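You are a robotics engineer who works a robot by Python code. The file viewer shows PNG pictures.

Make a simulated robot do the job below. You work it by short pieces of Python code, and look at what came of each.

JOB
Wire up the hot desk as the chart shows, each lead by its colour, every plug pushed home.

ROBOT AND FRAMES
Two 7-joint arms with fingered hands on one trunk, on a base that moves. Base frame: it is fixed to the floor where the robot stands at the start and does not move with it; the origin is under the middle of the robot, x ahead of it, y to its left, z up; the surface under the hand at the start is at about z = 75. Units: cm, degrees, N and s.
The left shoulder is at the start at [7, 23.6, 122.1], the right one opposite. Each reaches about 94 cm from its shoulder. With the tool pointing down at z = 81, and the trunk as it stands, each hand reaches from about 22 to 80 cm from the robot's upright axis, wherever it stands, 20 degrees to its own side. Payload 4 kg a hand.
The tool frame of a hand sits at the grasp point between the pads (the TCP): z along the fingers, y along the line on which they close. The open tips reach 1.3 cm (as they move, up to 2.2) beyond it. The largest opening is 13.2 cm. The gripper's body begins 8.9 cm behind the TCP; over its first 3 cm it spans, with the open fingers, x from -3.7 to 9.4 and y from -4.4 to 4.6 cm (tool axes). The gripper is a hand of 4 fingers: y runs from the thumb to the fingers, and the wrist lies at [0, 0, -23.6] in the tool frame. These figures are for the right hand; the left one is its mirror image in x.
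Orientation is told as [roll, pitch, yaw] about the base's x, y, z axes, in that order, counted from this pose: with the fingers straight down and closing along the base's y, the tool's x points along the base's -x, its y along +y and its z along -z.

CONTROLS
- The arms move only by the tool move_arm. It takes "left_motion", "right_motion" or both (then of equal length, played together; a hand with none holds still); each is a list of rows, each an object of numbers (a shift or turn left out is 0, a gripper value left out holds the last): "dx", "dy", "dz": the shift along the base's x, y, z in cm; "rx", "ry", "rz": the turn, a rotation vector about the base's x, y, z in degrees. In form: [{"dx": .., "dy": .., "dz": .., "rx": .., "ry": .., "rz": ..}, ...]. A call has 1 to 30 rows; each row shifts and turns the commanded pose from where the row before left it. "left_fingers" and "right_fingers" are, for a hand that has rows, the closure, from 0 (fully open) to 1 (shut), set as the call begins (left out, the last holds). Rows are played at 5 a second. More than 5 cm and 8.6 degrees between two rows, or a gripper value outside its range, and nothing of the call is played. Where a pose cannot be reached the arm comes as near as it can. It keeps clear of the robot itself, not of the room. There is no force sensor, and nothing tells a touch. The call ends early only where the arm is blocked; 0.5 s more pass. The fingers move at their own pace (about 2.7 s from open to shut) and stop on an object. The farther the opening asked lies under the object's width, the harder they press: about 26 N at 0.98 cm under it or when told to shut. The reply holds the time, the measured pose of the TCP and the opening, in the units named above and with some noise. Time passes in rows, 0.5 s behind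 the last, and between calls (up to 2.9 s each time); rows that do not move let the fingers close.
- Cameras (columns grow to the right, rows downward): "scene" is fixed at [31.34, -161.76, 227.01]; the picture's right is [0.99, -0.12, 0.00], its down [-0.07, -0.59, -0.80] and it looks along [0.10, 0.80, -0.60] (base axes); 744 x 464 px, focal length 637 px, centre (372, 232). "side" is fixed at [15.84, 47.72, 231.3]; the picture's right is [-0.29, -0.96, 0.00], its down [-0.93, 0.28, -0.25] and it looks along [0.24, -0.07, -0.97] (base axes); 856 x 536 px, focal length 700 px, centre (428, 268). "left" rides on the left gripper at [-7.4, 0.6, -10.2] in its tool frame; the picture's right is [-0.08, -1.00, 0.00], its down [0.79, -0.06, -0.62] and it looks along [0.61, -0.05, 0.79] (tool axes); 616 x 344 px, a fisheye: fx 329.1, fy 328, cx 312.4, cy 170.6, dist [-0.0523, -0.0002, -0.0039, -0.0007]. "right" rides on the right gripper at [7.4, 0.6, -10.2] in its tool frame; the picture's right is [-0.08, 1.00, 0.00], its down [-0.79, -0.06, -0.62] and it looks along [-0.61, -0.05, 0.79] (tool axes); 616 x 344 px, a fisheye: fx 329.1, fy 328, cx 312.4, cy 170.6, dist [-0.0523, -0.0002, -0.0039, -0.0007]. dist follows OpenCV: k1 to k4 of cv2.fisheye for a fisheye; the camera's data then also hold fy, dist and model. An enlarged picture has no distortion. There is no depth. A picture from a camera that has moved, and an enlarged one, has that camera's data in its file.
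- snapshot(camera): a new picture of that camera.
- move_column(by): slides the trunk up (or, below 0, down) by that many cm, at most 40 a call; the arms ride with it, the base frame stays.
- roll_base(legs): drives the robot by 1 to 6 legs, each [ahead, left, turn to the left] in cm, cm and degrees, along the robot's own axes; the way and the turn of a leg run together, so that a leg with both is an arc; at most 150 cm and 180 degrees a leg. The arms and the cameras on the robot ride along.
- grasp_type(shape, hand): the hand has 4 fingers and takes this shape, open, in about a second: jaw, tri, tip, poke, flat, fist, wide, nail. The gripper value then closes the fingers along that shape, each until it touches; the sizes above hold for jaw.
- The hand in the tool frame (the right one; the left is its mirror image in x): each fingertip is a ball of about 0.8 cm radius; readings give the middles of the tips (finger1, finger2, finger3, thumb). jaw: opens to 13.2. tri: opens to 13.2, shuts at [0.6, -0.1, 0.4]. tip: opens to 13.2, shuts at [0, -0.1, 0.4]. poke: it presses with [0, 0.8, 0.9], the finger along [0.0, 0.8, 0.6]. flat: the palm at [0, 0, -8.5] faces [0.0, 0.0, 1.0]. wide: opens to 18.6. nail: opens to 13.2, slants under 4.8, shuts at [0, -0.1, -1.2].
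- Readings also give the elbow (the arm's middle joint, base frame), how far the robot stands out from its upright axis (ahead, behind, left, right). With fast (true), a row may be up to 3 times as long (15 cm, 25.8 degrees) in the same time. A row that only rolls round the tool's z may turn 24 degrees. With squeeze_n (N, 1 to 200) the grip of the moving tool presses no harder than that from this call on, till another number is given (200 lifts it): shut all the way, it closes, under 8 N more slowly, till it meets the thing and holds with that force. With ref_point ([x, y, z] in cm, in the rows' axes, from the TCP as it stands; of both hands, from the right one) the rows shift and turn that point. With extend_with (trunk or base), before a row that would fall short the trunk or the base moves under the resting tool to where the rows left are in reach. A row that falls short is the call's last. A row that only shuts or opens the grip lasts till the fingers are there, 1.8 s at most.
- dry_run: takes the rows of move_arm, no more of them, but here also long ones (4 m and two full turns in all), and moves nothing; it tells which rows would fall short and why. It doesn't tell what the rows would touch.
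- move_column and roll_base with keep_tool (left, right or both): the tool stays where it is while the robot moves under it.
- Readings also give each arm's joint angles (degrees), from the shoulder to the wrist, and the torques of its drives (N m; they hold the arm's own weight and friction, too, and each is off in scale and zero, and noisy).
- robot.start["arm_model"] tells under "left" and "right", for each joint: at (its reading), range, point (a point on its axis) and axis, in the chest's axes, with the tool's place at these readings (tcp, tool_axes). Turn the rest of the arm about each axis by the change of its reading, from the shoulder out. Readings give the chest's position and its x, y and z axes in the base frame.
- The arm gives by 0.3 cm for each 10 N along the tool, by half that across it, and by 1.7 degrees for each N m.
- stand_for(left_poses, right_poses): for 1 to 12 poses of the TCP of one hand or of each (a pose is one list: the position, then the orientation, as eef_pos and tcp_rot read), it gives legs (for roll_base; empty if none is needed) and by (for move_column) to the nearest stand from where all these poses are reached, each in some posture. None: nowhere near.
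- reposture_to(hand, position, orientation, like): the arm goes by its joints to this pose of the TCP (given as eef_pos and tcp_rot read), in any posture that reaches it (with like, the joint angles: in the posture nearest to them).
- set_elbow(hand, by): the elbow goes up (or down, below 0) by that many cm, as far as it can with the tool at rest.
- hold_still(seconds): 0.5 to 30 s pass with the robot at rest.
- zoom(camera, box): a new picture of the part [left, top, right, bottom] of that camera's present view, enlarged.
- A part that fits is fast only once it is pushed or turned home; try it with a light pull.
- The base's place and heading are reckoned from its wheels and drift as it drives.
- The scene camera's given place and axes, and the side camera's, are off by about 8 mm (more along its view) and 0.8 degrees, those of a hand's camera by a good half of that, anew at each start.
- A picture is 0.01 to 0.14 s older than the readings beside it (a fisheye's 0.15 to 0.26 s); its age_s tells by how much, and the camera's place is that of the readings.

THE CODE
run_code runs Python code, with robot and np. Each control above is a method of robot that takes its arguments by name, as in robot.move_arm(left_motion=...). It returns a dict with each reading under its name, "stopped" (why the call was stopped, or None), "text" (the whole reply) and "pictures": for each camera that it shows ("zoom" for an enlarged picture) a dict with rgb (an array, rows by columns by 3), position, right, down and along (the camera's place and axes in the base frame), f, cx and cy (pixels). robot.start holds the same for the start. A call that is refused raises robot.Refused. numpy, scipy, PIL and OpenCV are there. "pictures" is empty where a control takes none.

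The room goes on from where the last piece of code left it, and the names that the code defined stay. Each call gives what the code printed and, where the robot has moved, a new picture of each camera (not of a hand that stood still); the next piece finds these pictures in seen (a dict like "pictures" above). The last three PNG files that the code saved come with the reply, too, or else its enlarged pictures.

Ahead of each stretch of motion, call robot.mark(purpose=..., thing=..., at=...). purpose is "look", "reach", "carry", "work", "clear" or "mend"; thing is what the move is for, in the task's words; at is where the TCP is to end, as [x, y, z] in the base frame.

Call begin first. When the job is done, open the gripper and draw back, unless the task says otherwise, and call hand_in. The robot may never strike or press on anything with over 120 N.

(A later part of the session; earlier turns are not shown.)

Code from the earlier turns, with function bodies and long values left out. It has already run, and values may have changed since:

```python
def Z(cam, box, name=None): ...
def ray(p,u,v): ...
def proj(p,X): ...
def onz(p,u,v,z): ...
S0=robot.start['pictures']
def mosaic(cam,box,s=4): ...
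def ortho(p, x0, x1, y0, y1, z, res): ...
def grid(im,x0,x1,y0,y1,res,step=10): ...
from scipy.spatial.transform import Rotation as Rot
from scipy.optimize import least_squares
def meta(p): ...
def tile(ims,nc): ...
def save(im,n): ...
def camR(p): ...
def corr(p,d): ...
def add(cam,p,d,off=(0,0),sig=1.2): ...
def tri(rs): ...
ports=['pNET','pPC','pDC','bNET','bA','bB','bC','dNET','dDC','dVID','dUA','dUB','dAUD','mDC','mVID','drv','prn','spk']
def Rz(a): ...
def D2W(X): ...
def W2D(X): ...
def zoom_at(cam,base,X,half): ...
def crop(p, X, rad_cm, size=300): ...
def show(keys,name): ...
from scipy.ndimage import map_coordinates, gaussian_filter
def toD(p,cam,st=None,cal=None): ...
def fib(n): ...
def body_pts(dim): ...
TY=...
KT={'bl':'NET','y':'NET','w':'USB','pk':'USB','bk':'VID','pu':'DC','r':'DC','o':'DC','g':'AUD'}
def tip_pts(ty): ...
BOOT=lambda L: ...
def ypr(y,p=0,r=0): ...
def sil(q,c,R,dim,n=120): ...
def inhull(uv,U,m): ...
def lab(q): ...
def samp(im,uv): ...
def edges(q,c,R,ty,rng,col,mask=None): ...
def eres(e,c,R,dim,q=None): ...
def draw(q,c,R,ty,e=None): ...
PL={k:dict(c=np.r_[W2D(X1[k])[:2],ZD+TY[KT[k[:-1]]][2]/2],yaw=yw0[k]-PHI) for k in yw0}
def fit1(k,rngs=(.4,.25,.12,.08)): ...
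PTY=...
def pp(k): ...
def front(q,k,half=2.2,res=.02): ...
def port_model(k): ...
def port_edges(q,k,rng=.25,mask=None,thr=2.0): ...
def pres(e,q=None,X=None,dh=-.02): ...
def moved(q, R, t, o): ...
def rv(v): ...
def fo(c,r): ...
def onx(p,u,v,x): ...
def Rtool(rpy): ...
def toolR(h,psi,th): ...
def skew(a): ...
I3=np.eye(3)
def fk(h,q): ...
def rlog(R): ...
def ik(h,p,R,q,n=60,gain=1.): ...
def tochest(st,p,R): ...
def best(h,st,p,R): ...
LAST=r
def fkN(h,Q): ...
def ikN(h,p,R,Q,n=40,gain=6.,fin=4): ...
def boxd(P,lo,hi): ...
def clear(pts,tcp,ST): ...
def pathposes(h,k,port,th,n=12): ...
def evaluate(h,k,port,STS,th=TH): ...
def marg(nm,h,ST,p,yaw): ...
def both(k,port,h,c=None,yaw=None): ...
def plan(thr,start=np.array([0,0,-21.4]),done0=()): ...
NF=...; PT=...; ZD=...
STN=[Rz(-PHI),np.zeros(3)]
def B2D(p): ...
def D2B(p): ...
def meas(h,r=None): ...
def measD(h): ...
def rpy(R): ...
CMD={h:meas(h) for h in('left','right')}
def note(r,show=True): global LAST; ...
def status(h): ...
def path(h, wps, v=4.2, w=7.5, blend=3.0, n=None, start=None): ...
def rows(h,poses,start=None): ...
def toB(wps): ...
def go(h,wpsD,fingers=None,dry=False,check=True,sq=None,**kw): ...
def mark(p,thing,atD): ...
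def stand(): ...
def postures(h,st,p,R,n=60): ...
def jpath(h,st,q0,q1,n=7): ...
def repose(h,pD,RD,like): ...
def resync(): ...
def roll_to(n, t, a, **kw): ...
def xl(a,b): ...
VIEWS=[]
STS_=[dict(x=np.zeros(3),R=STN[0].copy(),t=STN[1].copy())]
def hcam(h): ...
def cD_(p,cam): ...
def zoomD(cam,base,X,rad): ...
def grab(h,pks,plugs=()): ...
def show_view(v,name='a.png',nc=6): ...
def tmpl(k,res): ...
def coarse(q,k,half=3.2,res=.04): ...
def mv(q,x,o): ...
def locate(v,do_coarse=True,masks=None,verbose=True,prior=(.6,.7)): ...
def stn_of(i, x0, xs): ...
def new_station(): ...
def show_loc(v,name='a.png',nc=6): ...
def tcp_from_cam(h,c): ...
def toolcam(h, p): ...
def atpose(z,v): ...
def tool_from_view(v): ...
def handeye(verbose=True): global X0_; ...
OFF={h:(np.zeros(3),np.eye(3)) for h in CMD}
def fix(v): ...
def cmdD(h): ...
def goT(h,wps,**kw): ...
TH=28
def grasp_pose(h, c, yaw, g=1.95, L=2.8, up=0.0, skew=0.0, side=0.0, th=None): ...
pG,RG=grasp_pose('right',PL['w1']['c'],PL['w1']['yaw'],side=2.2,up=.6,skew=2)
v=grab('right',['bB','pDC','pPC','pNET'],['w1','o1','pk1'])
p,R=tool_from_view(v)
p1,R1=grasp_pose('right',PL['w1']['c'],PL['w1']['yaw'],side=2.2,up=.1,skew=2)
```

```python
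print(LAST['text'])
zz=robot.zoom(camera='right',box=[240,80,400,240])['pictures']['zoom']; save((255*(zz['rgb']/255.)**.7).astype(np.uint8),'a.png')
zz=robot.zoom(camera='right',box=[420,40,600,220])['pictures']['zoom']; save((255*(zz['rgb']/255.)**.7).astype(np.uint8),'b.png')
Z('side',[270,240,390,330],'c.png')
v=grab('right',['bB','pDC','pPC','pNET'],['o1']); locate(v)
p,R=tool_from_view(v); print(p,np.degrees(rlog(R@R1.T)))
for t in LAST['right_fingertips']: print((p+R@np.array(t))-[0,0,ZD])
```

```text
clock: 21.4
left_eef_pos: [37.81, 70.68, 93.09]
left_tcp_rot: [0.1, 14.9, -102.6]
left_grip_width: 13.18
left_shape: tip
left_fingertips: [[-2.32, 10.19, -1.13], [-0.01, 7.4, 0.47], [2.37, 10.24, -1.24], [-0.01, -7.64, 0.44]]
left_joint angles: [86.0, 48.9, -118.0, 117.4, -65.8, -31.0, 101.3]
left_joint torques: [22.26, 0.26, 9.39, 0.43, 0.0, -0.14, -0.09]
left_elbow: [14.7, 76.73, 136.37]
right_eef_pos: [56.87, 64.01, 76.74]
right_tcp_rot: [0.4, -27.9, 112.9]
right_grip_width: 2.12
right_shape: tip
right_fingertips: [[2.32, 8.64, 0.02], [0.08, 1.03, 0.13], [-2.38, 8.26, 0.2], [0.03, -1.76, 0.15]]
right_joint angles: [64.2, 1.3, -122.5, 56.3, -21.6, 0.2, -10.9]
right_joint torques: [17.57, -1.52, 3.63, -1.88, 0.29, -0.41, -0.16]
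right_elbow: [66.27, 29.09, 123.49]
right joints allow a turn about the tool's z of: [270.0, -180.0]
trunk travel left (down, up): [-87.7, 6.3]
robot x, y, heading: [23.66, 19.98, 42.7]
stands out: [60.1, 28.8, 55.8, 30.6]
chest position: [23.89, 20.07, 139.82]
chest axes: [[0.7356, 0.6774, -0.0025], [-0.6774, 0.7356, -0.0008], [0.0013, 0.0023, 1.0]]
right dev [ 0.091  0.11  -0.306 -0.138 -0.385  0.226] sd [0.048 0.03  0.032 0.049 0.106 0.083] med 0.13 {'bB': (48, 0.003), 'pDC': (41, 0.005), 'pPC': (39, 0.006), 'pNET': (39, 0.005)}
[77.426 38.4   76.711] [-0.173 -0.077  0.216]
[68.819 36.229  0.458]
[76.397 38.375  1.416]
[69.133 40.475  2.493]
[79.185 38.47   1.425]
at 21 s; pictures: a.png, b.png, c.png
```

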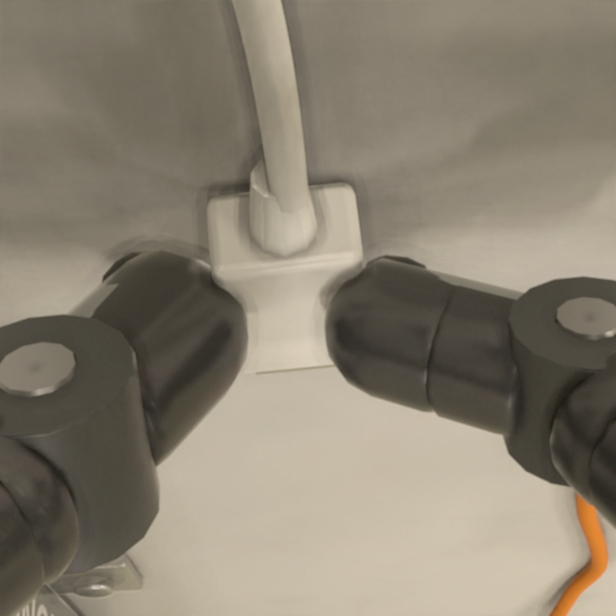

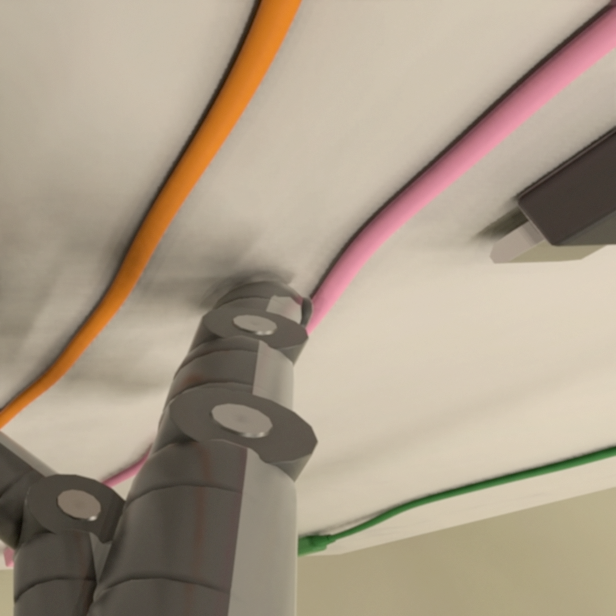

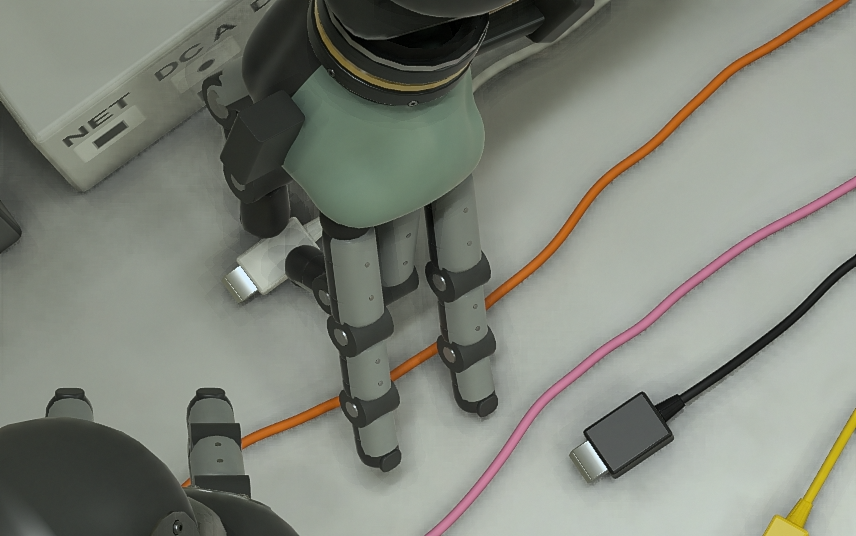

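```python
r=note(robot.hold_still(seconds=0.5)); status('right'); print(LAST['right_fingertips'],LAST['right_joint torques'])
print([k for k in r.keys()])
```

```text
right t 21.9 D [77.386 38.3   76.934] meas-cmd(D) [0.034 0.172 0.322] [-0.08  0.39 -0.23] w 2.41 q [64.0, 1.2, -122.5, 55.9, -21.6, 0.3, -10.9] chest z 139.85
[[2.24, 9.15, -0.29], [0.03, 1.66, 0.43], [-2.29, 9.29, -0.38], [-0.07, -2.08, 0.27]] [18.16, -1.75, 4.19, -0.19, 0.53, 0.12, -0.14]
['stopped', 'text', 'clock', 'left_eef_pos', 'left_tcp_rot', 'left_grip_width', 'left_shape', 'left_fingertips', 'left_joint angles', 'left_joint torques', 'left_elbow', 'right_eef_pos', 'right_tcp_rot', 'right_grip_width', 'right_shape', 'right_fingertips', 'right_joint angles', 'right_joint torques', 'right_elbow', 'trunk travel left (down, up)', 'robot x, y, heading', 'stands out', 'chest position', 'chest axes', 'pictures']
at 22 s; pictures: scene, right, side
```

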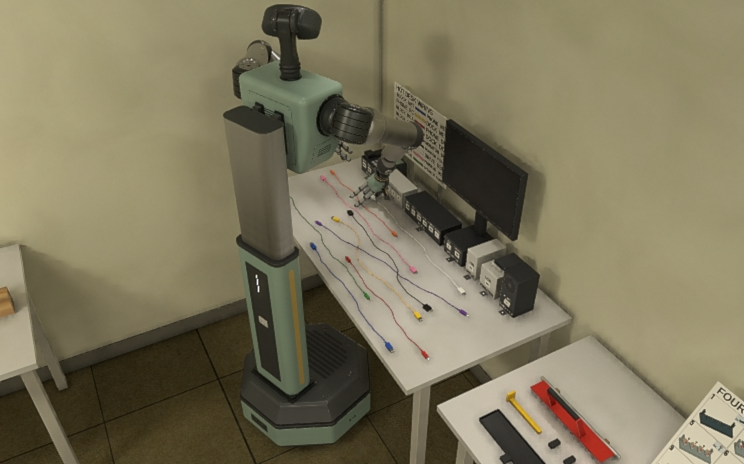

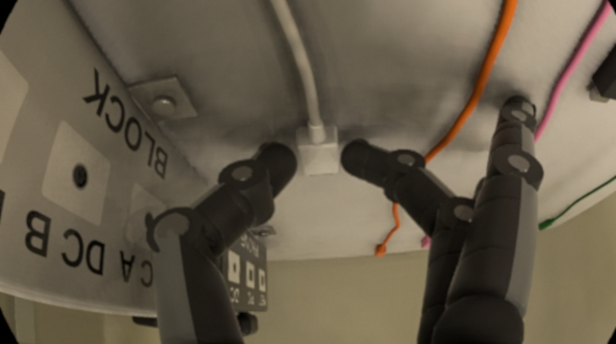

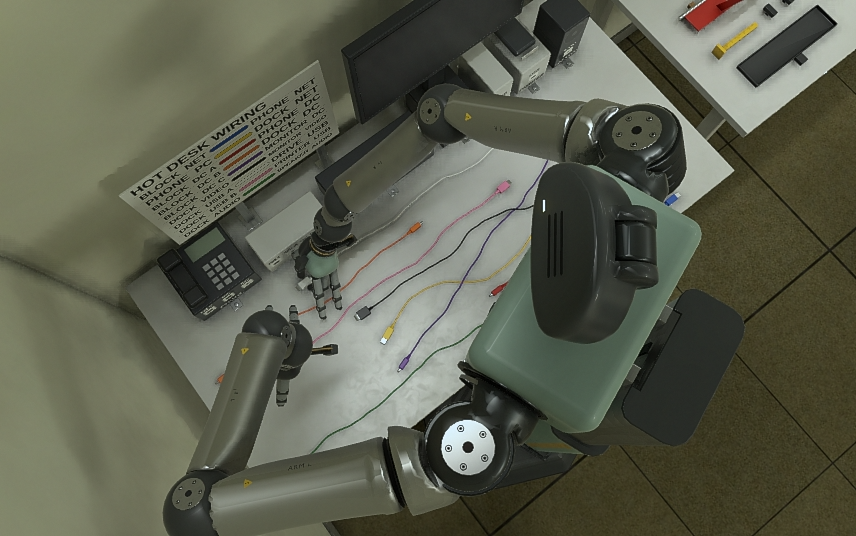

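```python
r=note(robot.hold_still(seconds=0.8)); status('right'); print(LAST['right_fingertips'],LAST['right_joint torques'])
v=grab('right',['bB','pDC','pPC','pNET'],['o1']); locate(v)
p,R=tool_from_view(v); print(p,np.degrees(rlog(R@R1.T)))
for t in LAST['right_fingertips']: print((p+R@np.array(t))-[0,0,ZD])
zz=robot.zoom(camera='right',box=[240,80,400,240])['pictures']['zoom']; save((255*(zz['rgb']/255.)**.7).astype(np.uint8),'a.png')
```

```text
right t 22.7 D [77.244 38.348 76.864] meas-cmd(D) [-0.108  0.22   0.252] [ 0.13 -0.14 -0.21] w 2.43 q [64.0, 1.3, -122.6, 56.3, -21.4, -0.3, -11.0] chest z 139.86
[[2.24, 9.62, -0.64], [0.09, 1.93, 0.57], [-2.29, 9.64, -0.57], [-0.07, -2.08, 0.27]] [18.88, -1.22, 4.12, -0.57, 0.47, -0.22, -0.05]
right dev [ 0.124  0.075 -0.058 -0.216 -0.112  0.272] sd [0.049 0.03  0.033 0.049 0.104 0.085] med 0.12 {'bB': (48, 0.003), 'pDC': (43, 0.004), 'pPC': (40, 0.005), 'pNET': (40, 0.005)}
[77.468 38.389 76.684] [-0.159 -0.201  0.216]
[67.884 35.967  1.029]
[75.537 38.547  0.989]
[67.797 40.004  3.082]
[79.545 38.608  1.343]
at 23 s; pictures: scene, side, a.png
```

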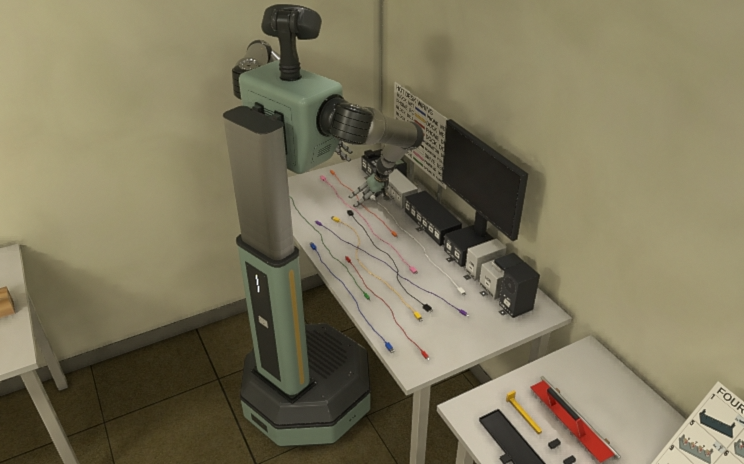

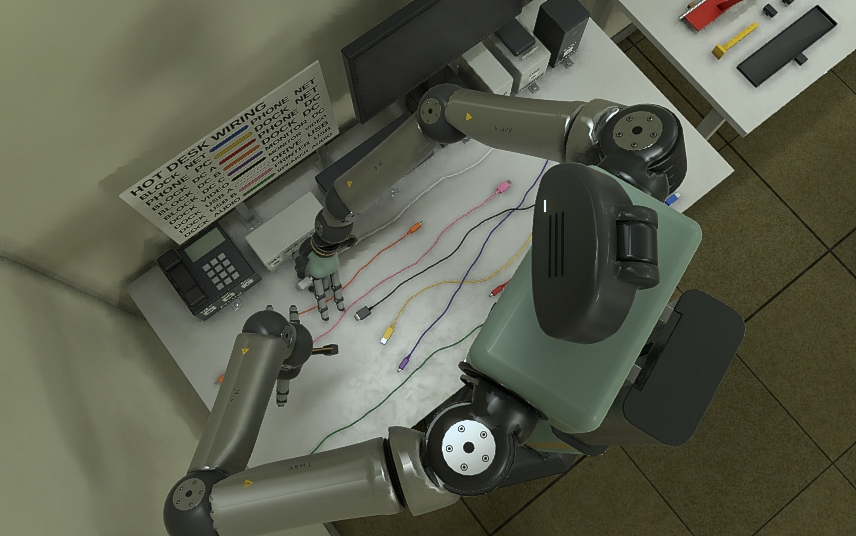

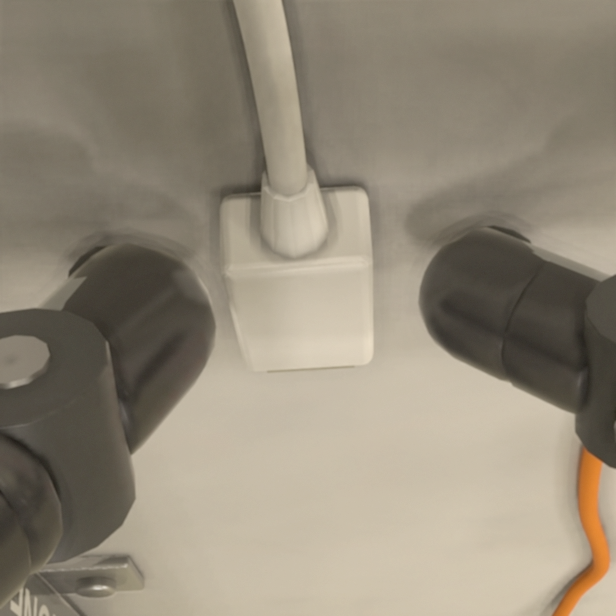

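```python
def edges2(q,c,R,ty,rng,col,balls=(),n=160):
    dim=TY[ty]; ia,ib,f,U,N=sil(q,c,R,dim,n); ppc=q['f']/np.linalg.norm(c-q['position'])
    ok=~inhull(proj(q,c+BOOT(dim[0])@R.T),U,.08*ppc)
    if col=='bk' or (q['position']-c)@R[:,0]>0: ok&=~inhull(proj(q,c+tip_pts(ty)@R.T),U,.03*ppc)
    for b,r in balls: ok&=~inhull(proj(q,b+r*fib(80)),U,.06*ppc)
    s=np.arange(-rng*ppc-3,rng*ppc+3.01,.5); uv=U[:,None]+s[None,:,None]*N[:,None]; L=samp(lab(q),uv)
    if col=='w':
        G=np.linalg.norm((L[:,:-6]-L[:,6:])*[1,2,2],axis=2); ok&=L[...,0].min(1)>.55*np.median(L[:,0,0])
    else:
        if col=='bk': g=-L[...,0]
        else:
            w={'bl':[-1,0,1],'y':[.5,.5,-1],'pk':[1,-1,0],'pu':[.3,-1,.7],'r':[1,-.7,-.3],'o':[1,0,-1],'g':[-.7,1,-.3]}[col]
            g=gaussian_filter(samp(q['rgb'].astype(np.float32),uv)@np.array(w,float),(0,1.6))
        G=g[:,:-6]-g[:,6:]
    sc=s[3:-3]; j=np.argmax(G*np.exp(-.5*(sc/(1.5*rng*ppc))**2),1); j=np.clip(j,1,G.shape[1]-2); k=np.arange(len(j))
    a,b,cc=G[k,j-1],G[k,j],G[k,j+1]; d=np.clip((a-cc)/(2*(a-2*b+cc)-1e-9),-1,1)
    off=sc[j]+d*.5; ok&=(b>(1. if col in('w','bk') else 3))&(j>1)&(j<G.shape[1]-2)
    return dict(q=q,ia=ia[ok],ib=ib[ok],f=f[ok],E=(U+off[:,None]*N)[ok],N=N[ok],ppc=ppc)
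def fitplug(qs,k,c,R,flat=False,balls=(),rngs=(.3,.2,.1,.06,.04),prior=(.3,6),name='b.png',extra=None):
    col=k.rstrip('12'); ty=KT[col]; c=np.array(c,float); R=R.copy(); c0,R0p=c.copy(),R.copy()
    qs=[crop(q,c,2.8,560) for q in qs]
    for rg in rngs:
        es=[edges2(q,c,R,ty,rg,col,balls if np.linalg.norm(q['position']-c)<40 else ()) for q in qs]
        def f(x):
            cc=c+x[:3]; RR=rv(x[3:])@R
            r=[eres(e,cc,RR,TY[ty])/(.03 if np.linalg.norm(e['q']['position']-c)<40 else .12) for e in es]+[(cc-c0)/prior[0]*.3,np.degrees(rlog(RR@R0p.T))/prior[1]*.3]
            if flat: r.append(np.r_[(cc[2]-ZD-TY[ty][2]/2)/.003,RR[2,:2]/.0005])
            if extra: r.append(extra(cc,RR))
            return np.concatenate(r)
        if flat: c[2]=ZD+TY[ty][2]/2
        s=least_squares(f,np.zeros(6),loss='cauchy',f_scale=max(.5,rg*8)); c=c+s.x[:3]; R=rv(s.x[3:])@R
    sd=np.sqrt(np.diag(np.linalg.inv(s.jac.T@s.jac)))
    print('plug',k,c,'ypr',Rot.from_matrix(R).as_euler('ZYX',degrees=True).round(1),'sd',sd.round(2),'n',[len(e['E']) for e in es],'med',[float(np.median(abs(eres(e,c,R,TY[ty]))).round(3)) if len(e['E']) else None for e in es])
    if name:
        ims=[]
        for q,e in zip(qs,es):
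            qq=dict(q); qq['rgb']=(255*(q['rgb']/255.)**.75).astype(np.uint8); ims.append(draw(qq,c,R,ty,e))
        save(tile(ims,3 if len(ims)>2 else len(ims)),name)
    return c,R
def handview(v,X,rad=3.):
    return atpose(zoomD(v['h'],v['base'],X,rad),v)
def tipballs(v):
    p,R=tool_from_view(v); t=LAST[v['h']+'_fingertips']
    return [(p+R@np.array(t[1]),.82),(p+R@(np.array(t[3])+[0,0,.18]),.92)]
c0=np.array([77.65,39.05,ZD+.55])
c,Rp=fitplug([handview(v,c0)],'w1',c0,ypr(88),flat=True,balls=tipballs(v))
```

```text
plug w1 [77.588 39.061 75.697] ypr [91. -0. -0.] sd [0.   0.02 0.   0.03 0.03 0.28] n [111] med [0.002]
at 23 s; pictures: b.png
```

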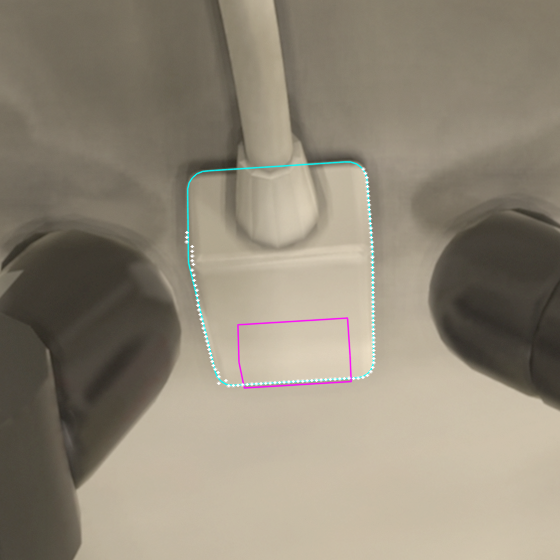

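```python
VIEWS.append(v); fix(v); PL['w1']=dict(c=c.copy(),yaw=91.)
TH=15; SK=9
def grasp_pose(h,c,yaw,g=1.9,L=2.8,up=0.,skew=None,side=0.,th=None):
    th=TH if th is None else th; skew=SK if skew is None else skew; s=1 if h=='right' else -1
    R=toolR(h,yaw+s*skew,th); u=Rz(yaw)[:,0]
    pin=np.r_[c[:2],ZD+.84+up]+u*(L/2-g)+Rz(yaw)[:,1]*side
    return pin-R@np.array([0,0,.5]),R
pG,RG=grasp_pose('right',c,91.,side=.22,up=0); print(pG,cmdD('right')[0])
mark('reach','white lead',pG)
r=goT('right',[(pG,RG)],n=4)
print(LAST['right_fingertips'],LAST['right_joint torques'])
v=grab('right',['bB','pDC','pPC','pNET'],['o1']); locate(v)
p,R=tool_from_view(v); print(p,np.degrees(rlog(R@RG.T)))
for t in LAST['right_fingertips']: print((p+R@np.array(t))-[0,0,ZD])
c,Rp=fitplug([handview(v,c)],'w1',c,ypr(91),flat=True,balls=tipballs(v))
```

```text
[77.4   38.43  76.464] [77.468 38.389 76.684]
right t 23.8 D [77.295 38.446 76.734] meas-cmd(D) [0.011 0.278 0.342] [ 0.28 -0.29 -0.34] w 2.51 q [65.5, -10.5, -125.5, 41.4, -37.1, 8.9, -16.4] chest z 139.51
[[2.23, 9.49, -0.6], [0.09, 1.93, 0.57], [-2.29, 9.64, -0.57], [-0.07, -2.08, 0.27]] [16.0, -2.99, 2.3, -2.27, 0.03, -0.14, -0.19]
right dev [-0.064 -0.049 -0.223  0.606  0.03  -0.05 ] sd [0.123 0.062 0.085 0.276 0.801 0.106] med 0.09 {'bB': (48, 0.002)}
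[77.523 38.454 76.662] [ 0.93  -0.12  -0.506]
[68.544 34.612  1.441]
[75.611 38.205  0.939]
[67.672 38.882  2.65 ]
[79.552 38.936  1.29 ]
plug w1 [77.597 39.089 75.697] ypr [90.9 -0.   0. ] sd [0.   0.01 0.   0.03 0.03 0.32] n [79] med [0.003]
at 24 s; pictures: scene, right, side, b.png
```

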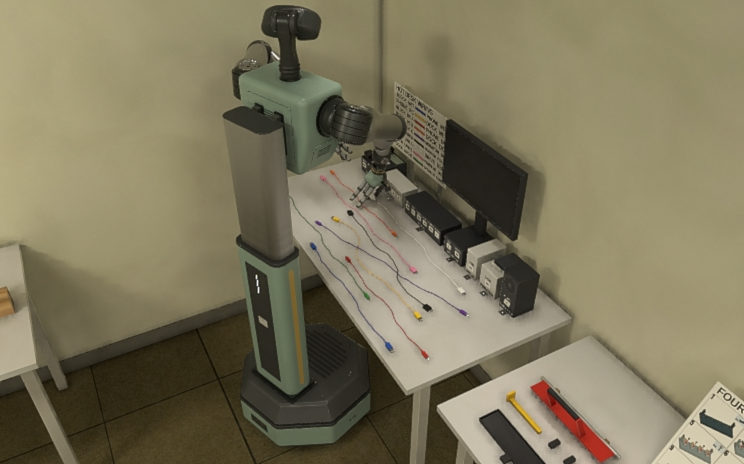

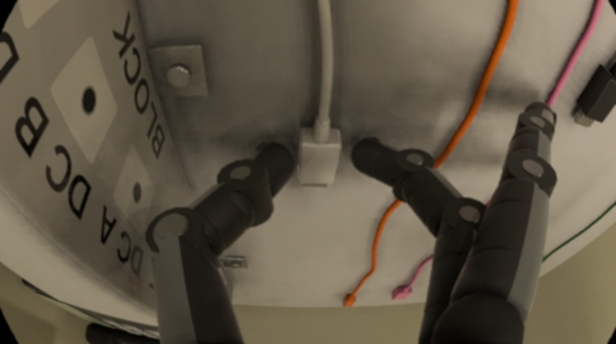

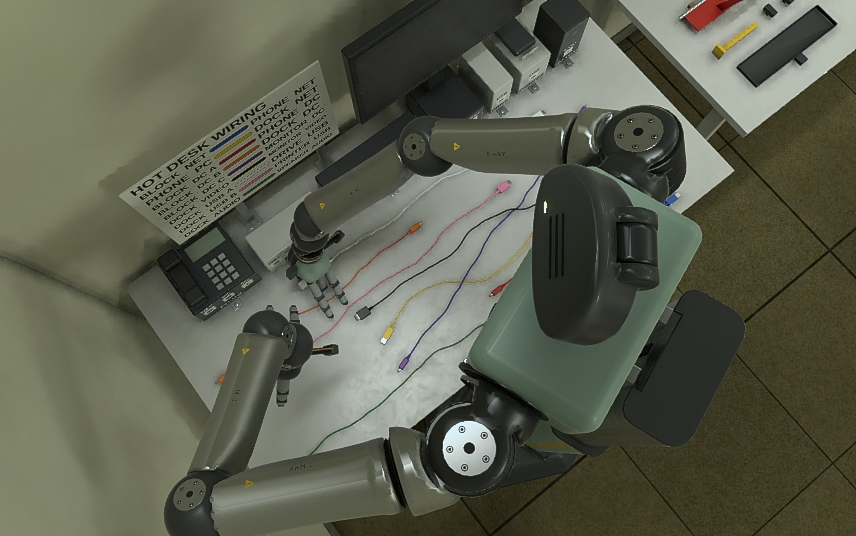

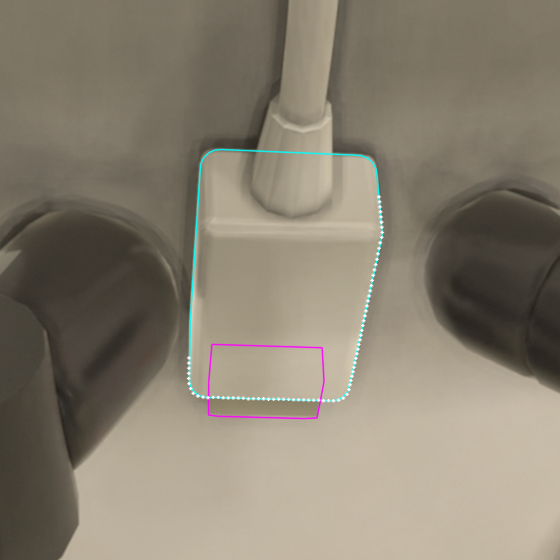

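```python
def grip(h,f,sq=None,n=1):
    a={h+'_motion':[{}]*n,h+'_fingers':f}
    if sq is not None: a['squeeze_n']=sq
    r=note(robot.move_arm(**a)); status(h); print(LAST[h+'_fingertips'],LAST[h+'_joint torques']); return r
def closeup(h,name='a.png',box=(240,80,400,240)):
    zz=robot.zoom(camera=h,box=list(box))['pictures']['zoom']; save((255*(zz['rgb']/255.)**.7).astype(np.uint8),name)
r=grip('right',1.0,7)
closeup('right')
```

```text
right t 24.5 D [77.582 38.327 76.834] meas-cmd(D) [0.298 0.159 0.441] [ 0.21 -0.5  -0.39] w 1.7 q [65.5, -10.5, -125.6, 41.3, -37.0, 8.8, -16.5] chest z 139.52
[[2.3, 10.0, -0.97], [-0.01, 1.46, 0.48], [-2.33, 10.07, -0.97], [0.06, -1.85, 0.28]] [14.7, -3.16, 2.79, 0.07, -0.38, 0.59, -0.06]
at 25 s; pictures: scene, right, side, a.png
```

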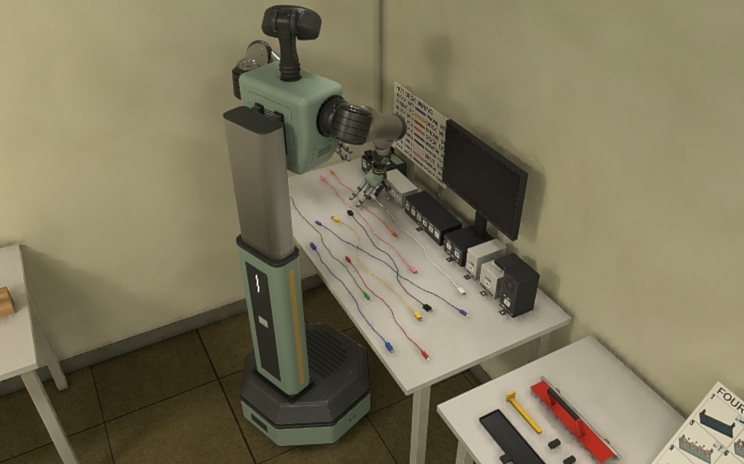

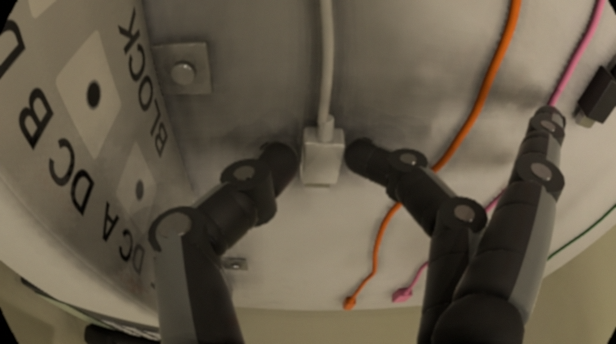

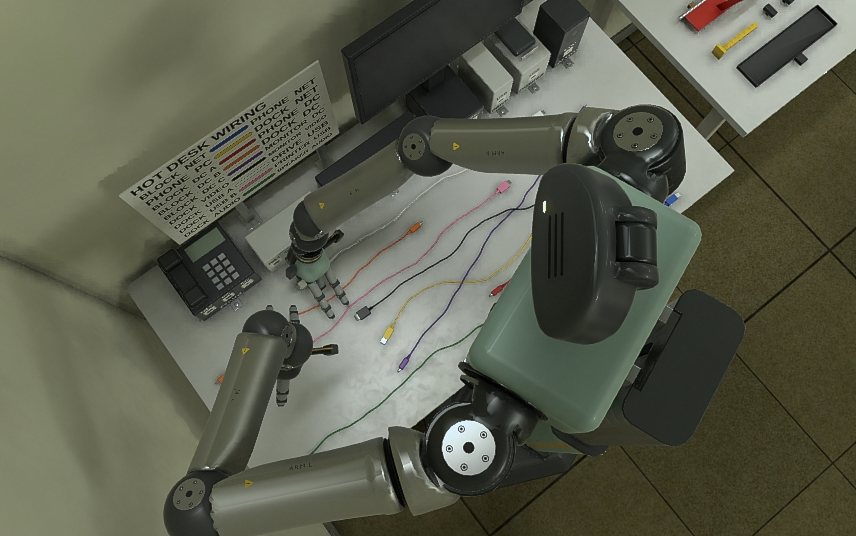

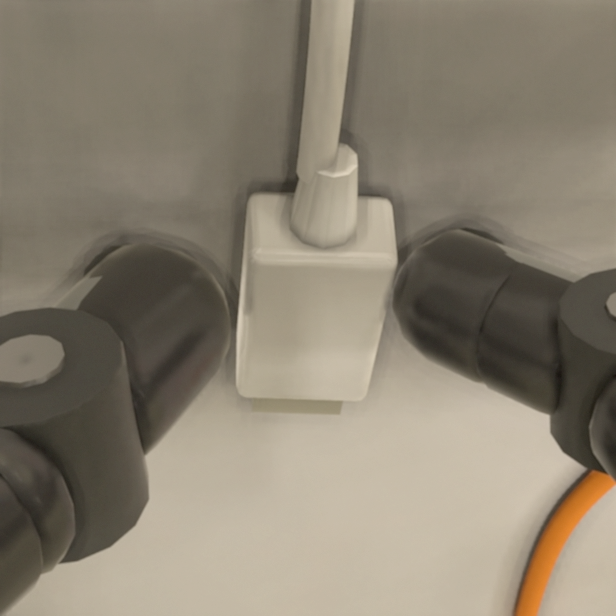

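```python
r=note(robot.hold_still(seconds=0.8)); status('right'); print(LAST['right_fingertips'],LAST['right_joint torques'])
closeup('right')
def quickview(h):
    # a view that trusts the readings plus the last local correction
    base=hcam(h); q=cD_(meta(base),h); return dict(h=h,base=base,pose=(q['position'],camR(q)),z={},st=len(STS_)-1,t=LAST['clock'])
v=grab('right',['bB','bA'],['o1','bk1']); locate(v)
p,R=tool_from_view(v); print(p,np.degrees(rlog(R@RG.T)))
c,Rp=fitplug([handview(v,c)],'w1',c,ypr(94),flat=False,balls=tipballs(v))
```

```text
right t 25.3 D [77.563 38.335 76.804] meas-cmd(D) [0.279 0.166 0.411] [ 0.21 -0.5  -0.39] w 1.66 q [65.5, -10.5, -125.6, 41.3, -37.0, 8.8, -16.5] chest z 139.52
[[2.31, 9.21, -0.33], [0.05, 1.17, 0.41], [-2.25, 9.11, -0.25], [0.06, -1.85, 0.28]] [14.73, -3.84, 2.7, -0.53, -0.38, 0.61, -0.09]
right dev [ 0.02   0.193  0.012 -0.207 -0.006  0.276] sd [0.043 0.027 0.025 0.053 0.133 0.063] med 0.16 {'bB': (48, 0.007), 'bA': (46, 0.006)}
[77.659 38.492 76.665] [ 0.194 -0.335 -0.181]
plug w1 [77.789 38.954 75.884] ypr [94.2  2.4  2. ] sd [ 0.03  0.14  0.21 10.12  1.21  0.62] n [51] med [0.001]
at 25 s; pictures: scene, side, a.png, b.png
```

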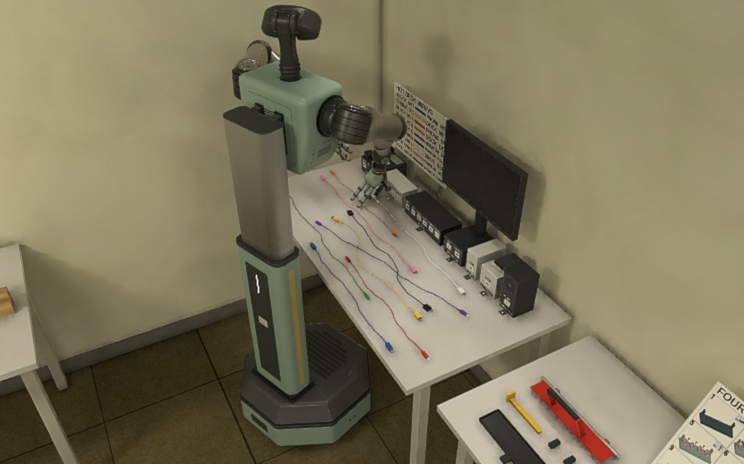

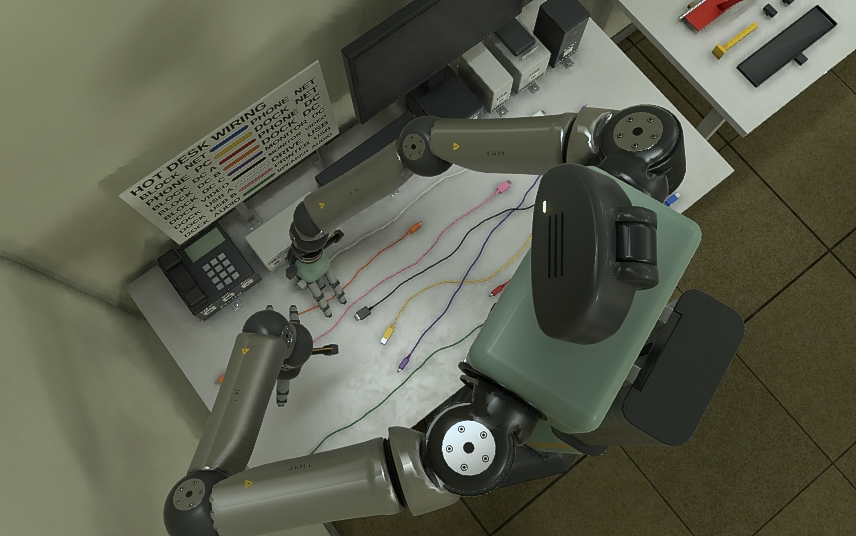

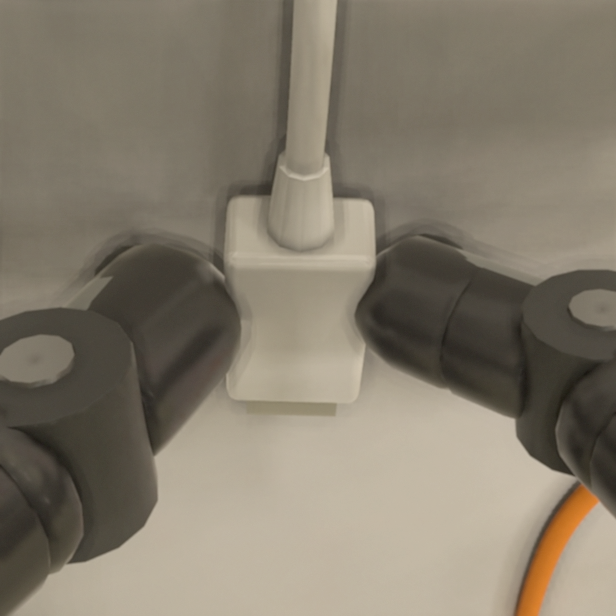

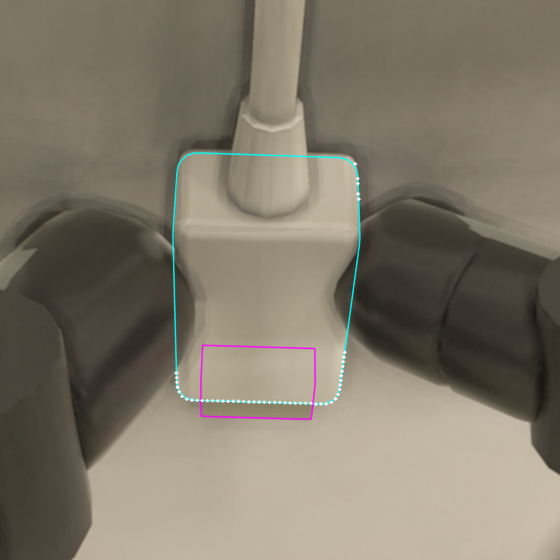

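```python
mark('carry','white lead',pp('dUA')-[2,0,0])
p,R=cmdD('right')
r=goT('right',[(p+[-.3,-.2,2],R),(p+[-1.2,-1.5,4.5],R)],n=6,blend=1)
print(LAST['right_fingertips'],LAST['right_joint torques'])
closeup('right')
```

```text
right t 26.9 D [76.135 36.923 80.904] meas-cmd(D) [0.051 0.254 0.011] [ 0.03 -0.04 -0.26] w 1.62 q [71.8, -2.8, -121.2, 59.8, -40.2, 1.6, -12.2] chest z 139.62
[[2.26, 8.87, -0.27], [0.06, 1.4, 0.52], [-2.3, 9.31, -0.48], [0.06, -1.85, 0.28]] [21.32, -1.85, 5.77, -1.22, 0.41, 0.06, -0.1]
at 27 s; pictures: scene, right, side, a.png
```

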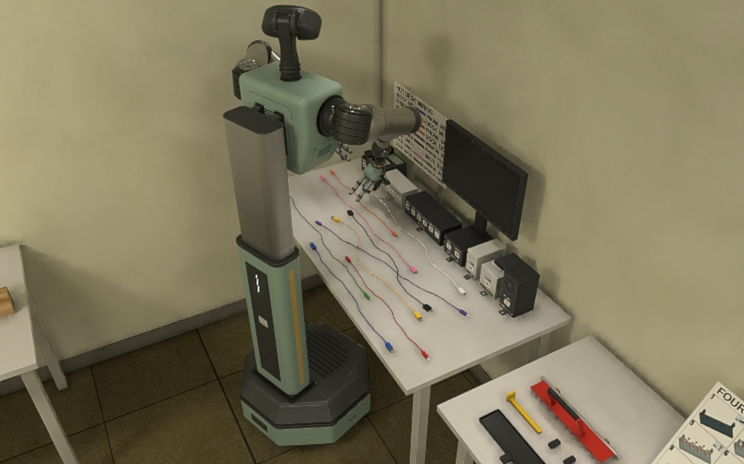

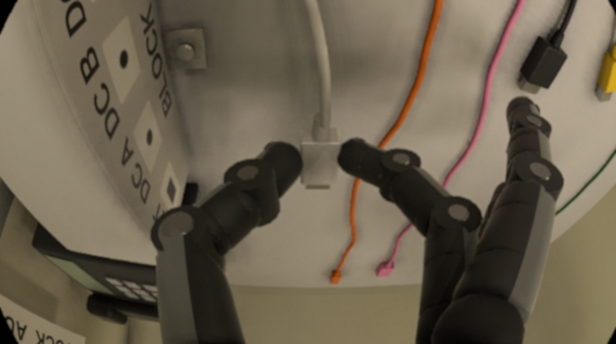

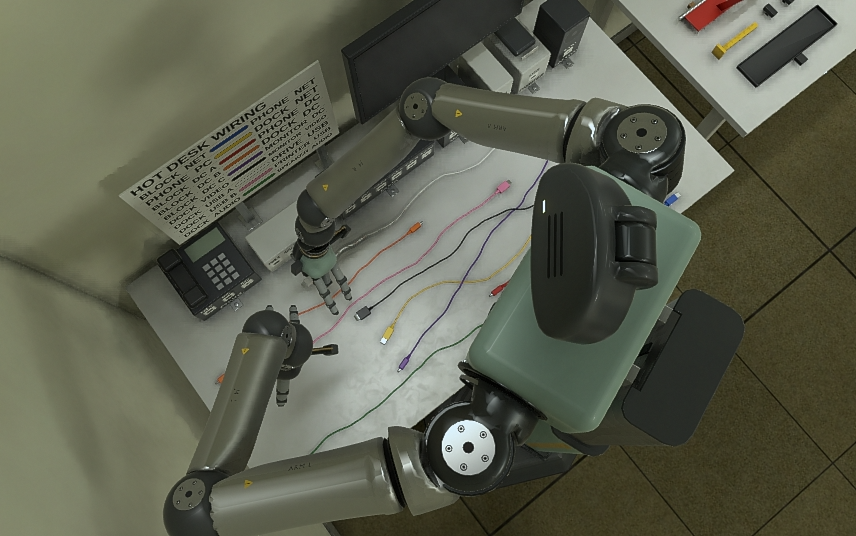

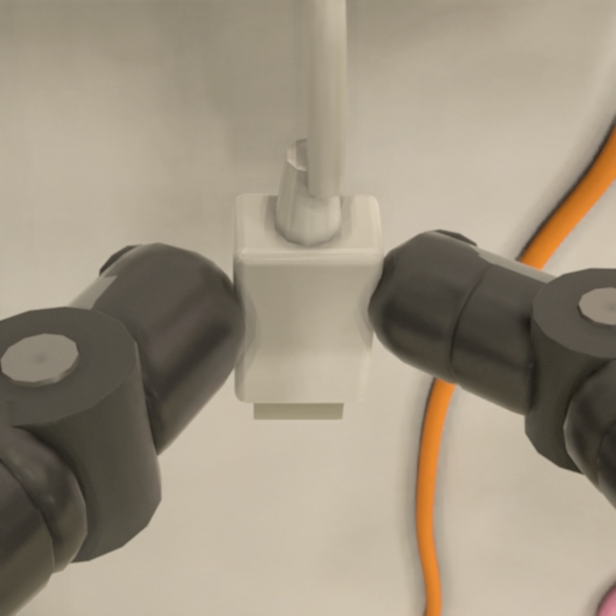

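```python
def edges2(q,c,R,ty,rng,col,balls=(),n=160):
    dim=TY[ty]; ia,ib,f,U,N=sil(q,c,R,dim,n); ppc=q['f']/np.linalg.norm(c-q['position'])
    ok=~inhull(proj(q,c+BOOT(dim[0])[:24]@R.T),U,.1*ppc)
    if col=='bk' or (q['position']-c)@R[:,0]>0: ok&=~inhull(proj(q,c+tip_pts(ty)@R.T),U,.03*ppc)
    for b,r in balls: ok&=~inhull(proj(q,b+r*fib(80)),U,.06*ppc)
    s=np.arange(-rng*ppc-3,rng*ppc+3.01,.5); uv=U[:,None]+s[None,:,None]*N[:,None]; L=samp(lab(q),uv)
    if col=='w': G=np.linalg.norm((L[:,:-6]-L[:,6:])*[1,2,2],axis=2)
    else:
        if col=='bk': g=-L[...,0]
        else:
            w={'bl':[-1,0,1],'y':[.5,.5,-1],'pk':[1,-1,0],'pu':[.3,-1,.7],'r':[1,-.7,-.3],'o':[1,0,-1],'g':[-.7,1,-.3]}[col]
            g=gaussian_filter(samp(q['rgb'].astype(np.float32),uv)@np.array(w,float),(0,1.6))
        G=g[:,:-6]-g[:,6:]
    sc=s[3:-3]; j=np.argmax(G*np.exp(-.5*(sc/(1.5*rng*ppc))**2),1); j=np.clip(j,1,G.shape[1]-2); k=np.arange(len(j))
    a,b,cc=G[k,j-1],G[k,j],G[k,j+1]; d=np.clip((a-cc)/(2*(a-2*b+cc)-1e-9),-1,1)
    off=sc[j]+d*.5; ok&=(b>(1. if col in('w','bk') else 3))&(j>1)&(j<G.shape[1]-2)
    return dict(q=q,ia=ia[ok],ib=ib[ok],f=f[ok],E=(U+off[:,None]*N)[ok],N=N[ok],ppc=ppc)
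HELD={}
def setheld(v,c,Rp):
    p,R=tool_from_view(v); HELD[v['h']]=(R.T@(c-p),R.T@Rp)
    print('in tool',HELD[v['h']][0],'rel ypr',Rot.from_matrix(toolR(v['h'],0,TH)@HELD[v['h']][1]).as_euler('ZYX',degrees=True).round(1))
def heldD(v):
    p,R=tool_from_view(v); a,B=HELD[v['h']]; return p+R@a,R@B
# the earlier view, plug on the desk
c1,Rp1=fitplug([handview(v,c) if False else atpose(v['base'],v)] if False else [atpose(v['base'],v)],'w1',c,ypr(94),flat=True,balls=tipballs(v),name=None,rngs=(.2,.1,.08))
setheld(v,c1,Rp1)
v=grab('right',['bB','bA','bNET'],['o1','bk1','pk1']); locate(v); fix(v)
c,Rp=heldD(v); c,Rp=fitplug([handview(v,c)],'w1',c,Rp,balls=tipballs(v),rngs=(.15,.1,.06,.04)); setheld(v,c,Rp)
```

```text
plug w1 [77.765 39.114 75.697] ypr [93.9 -0.   0. ] sd [0.01 0.01 0.   0.03 0.03 0.39] n [103] med [0.015]
in tool [-0.321 -0.205  1.091] rel ypr [-5.9  0.2  0.3]
right dev [ 0.145  0.219 -0.359 -0.202  0.018  0.207] sd [0.045 0.027 0.029 0.057 0.124 0.05 ] med 0.12 {'bB': (48, 0.007), 'bA': (48, 0.005), 'bNET': (42, 0.004)}
plug w1 [76.406 37.634 79.61 ] ypr [94.  -2.8  0.6] sd [0.01 0.08 0.07 1.01 0.96 0.42] n [106] med [0.004]
in tool [-0.317 -0.116  1.062] rel ypr [-5.8 -2.7  0.5]
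at 27 s; pictures: b.png
```

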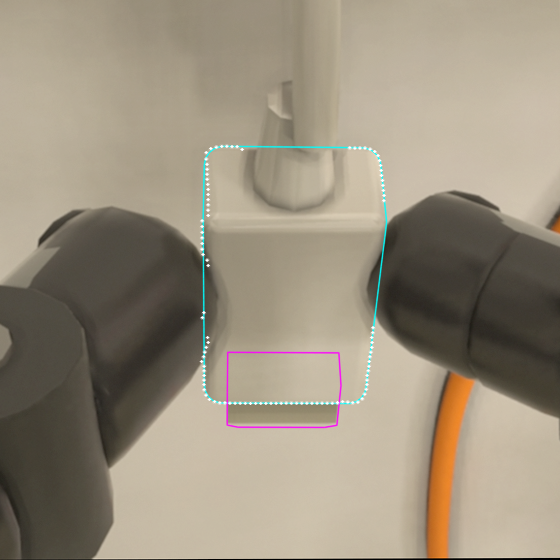

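```python
VIEWS.append(v)
def tool_for(h,c,Rp):
    a,B=HELD[h]; R=Rp@B.T; return c-R@a,R
def at_port(port,gap):
    # plug centre when its tip's end is gap before the plate
    ty=PTY[port]; return pp(port)-[gap+TY[ty][4]+TY[ty][0]/2,0,0]
mark('carry','white lead',tool_for('right',at_port('dUA',-.9),I3)[0])
wp=[tool_for('right',np.array([76.5,32,85.]),ypr(85)),tool_for('right',np.array([79,18,87.]),ypr(45)),tool_for('right',np.array([78.5,8.5,83.5]),ypr(8)),tool_for('right',at_port('dUA',1.5),I3)]
r=goT('right',wp,v=3.2,w=6.5)
print(LAST['right_fingertips'],LAST['right_joint torques'])
```

```text
right t 31.7 D [79.582  7.451 80.715] meas-cmd(D) [-0.081  0.205  0.076] [ 0.04 -0.21 -0.36] w 1.61 q [65.8, 36.8, -111.7, 98.1, -51.2, -35.9, 69.8] chest z 139.56
[[2.36, 9.02, -0.36], [0.06, 1.4, 0.52], [-2.3, 9.31, -0.48], [0.06, -1.85, 0.28]] [16.45, 1.83, 5.96, 2.1, 0.09, -0.31, -0.13]
at 32 s; pictures: scene, right, side
```

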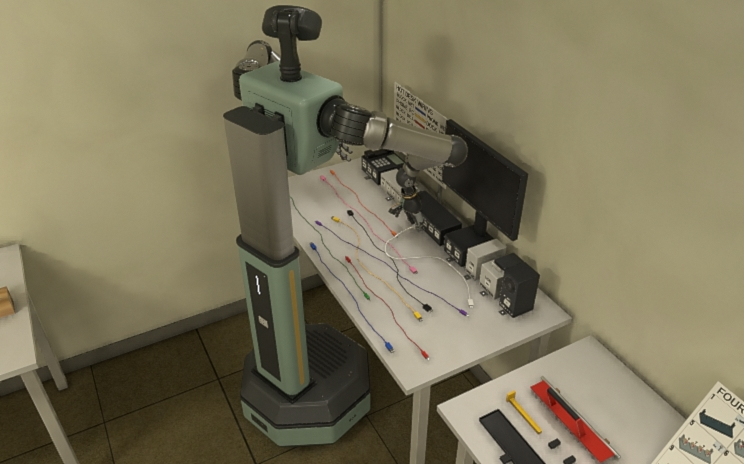

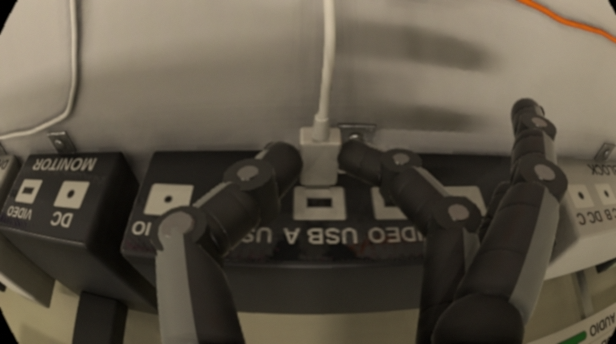

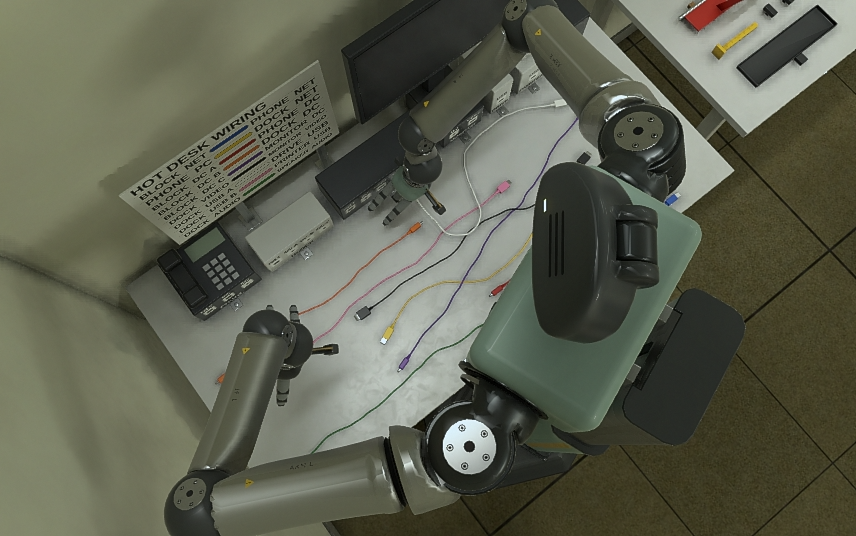

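```python
def near_ports(port,n=3):
    return sorted(ports,key=lambda k:abs(PT[k]-PT[port]))[:2*n+1]
def finger_mask(h,q_tool_p,q_tool_R):
    pass
def align(h,k,port,pks=None,extra=(),name='b.png'):
    v=grab(h,pks or near_ports(port)); locate(v); p,R=fix(v)
    c,Rp=heldD(v); qs=[handview(v,c)]+[toD(zoomD(cam,S0[cam],c,3),cam) for cam in extra]
    c,Rp=fitplug(qs,k,c,Rp,balls=tipballs(v),rngs=(.2,.12,.06,.04),name=name); setheld(v,c,Rp)
    ty=PTY[port]; tip=c+Rp[:,0]*(TY[ty][0]/2+TY[ty][4]); print('TIP - PORT',tip-pp(port),' front-face gap',round(NF-(c+Rp[:,0]*TY[ty][0]/2)[0],3))
    print('fingertips to face',[float((NF+.03-.8-(p+R@np.array(t))[0]).round(2)) for t in LAST[h+'_fingertips']])
    return v,c,Rp
v,c,Rp=align('right','w1','dUA',['dUA','dAUD','dVID','dDC','mDC','mVID','bC']); show_loc(v,'a.png',4)
Z('scene',[370,180,460,260],'c.png')
```

```text
right dev [ 0.079  0.051 -0.04  -0.092 -0.256  0.263] sd [0.072 0.02  0.106 0.03  0.404 0.032] med 0.19 {'dUA': (48, 0.007), 'dAUD': (38, 0.013), 'dVID': (23, 0.008), 'dDC': (24, 0.003), 'mDC': (47, 0.011), 'mVID': (46, 0.006), 'bC': (48, 0.006)}
plug w1 [80.18   7.359 79.673] ypr [-0.1  0.2 -0.4] sd [0.06 0.01 0.05 0.78 0.8  0.29] n [107] med [0.003]
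in tool [-0.249 -0.125  0.983] rel ypr [-6.  -2.   0.2]
TIP - PORT [-1.837 -0.197  0.336]  front-face gap 2.737
fingertips to face [7.14, 3.92, 2.68, 3.64]
at 32 s; pictures: b.png, a.png, c.png
```

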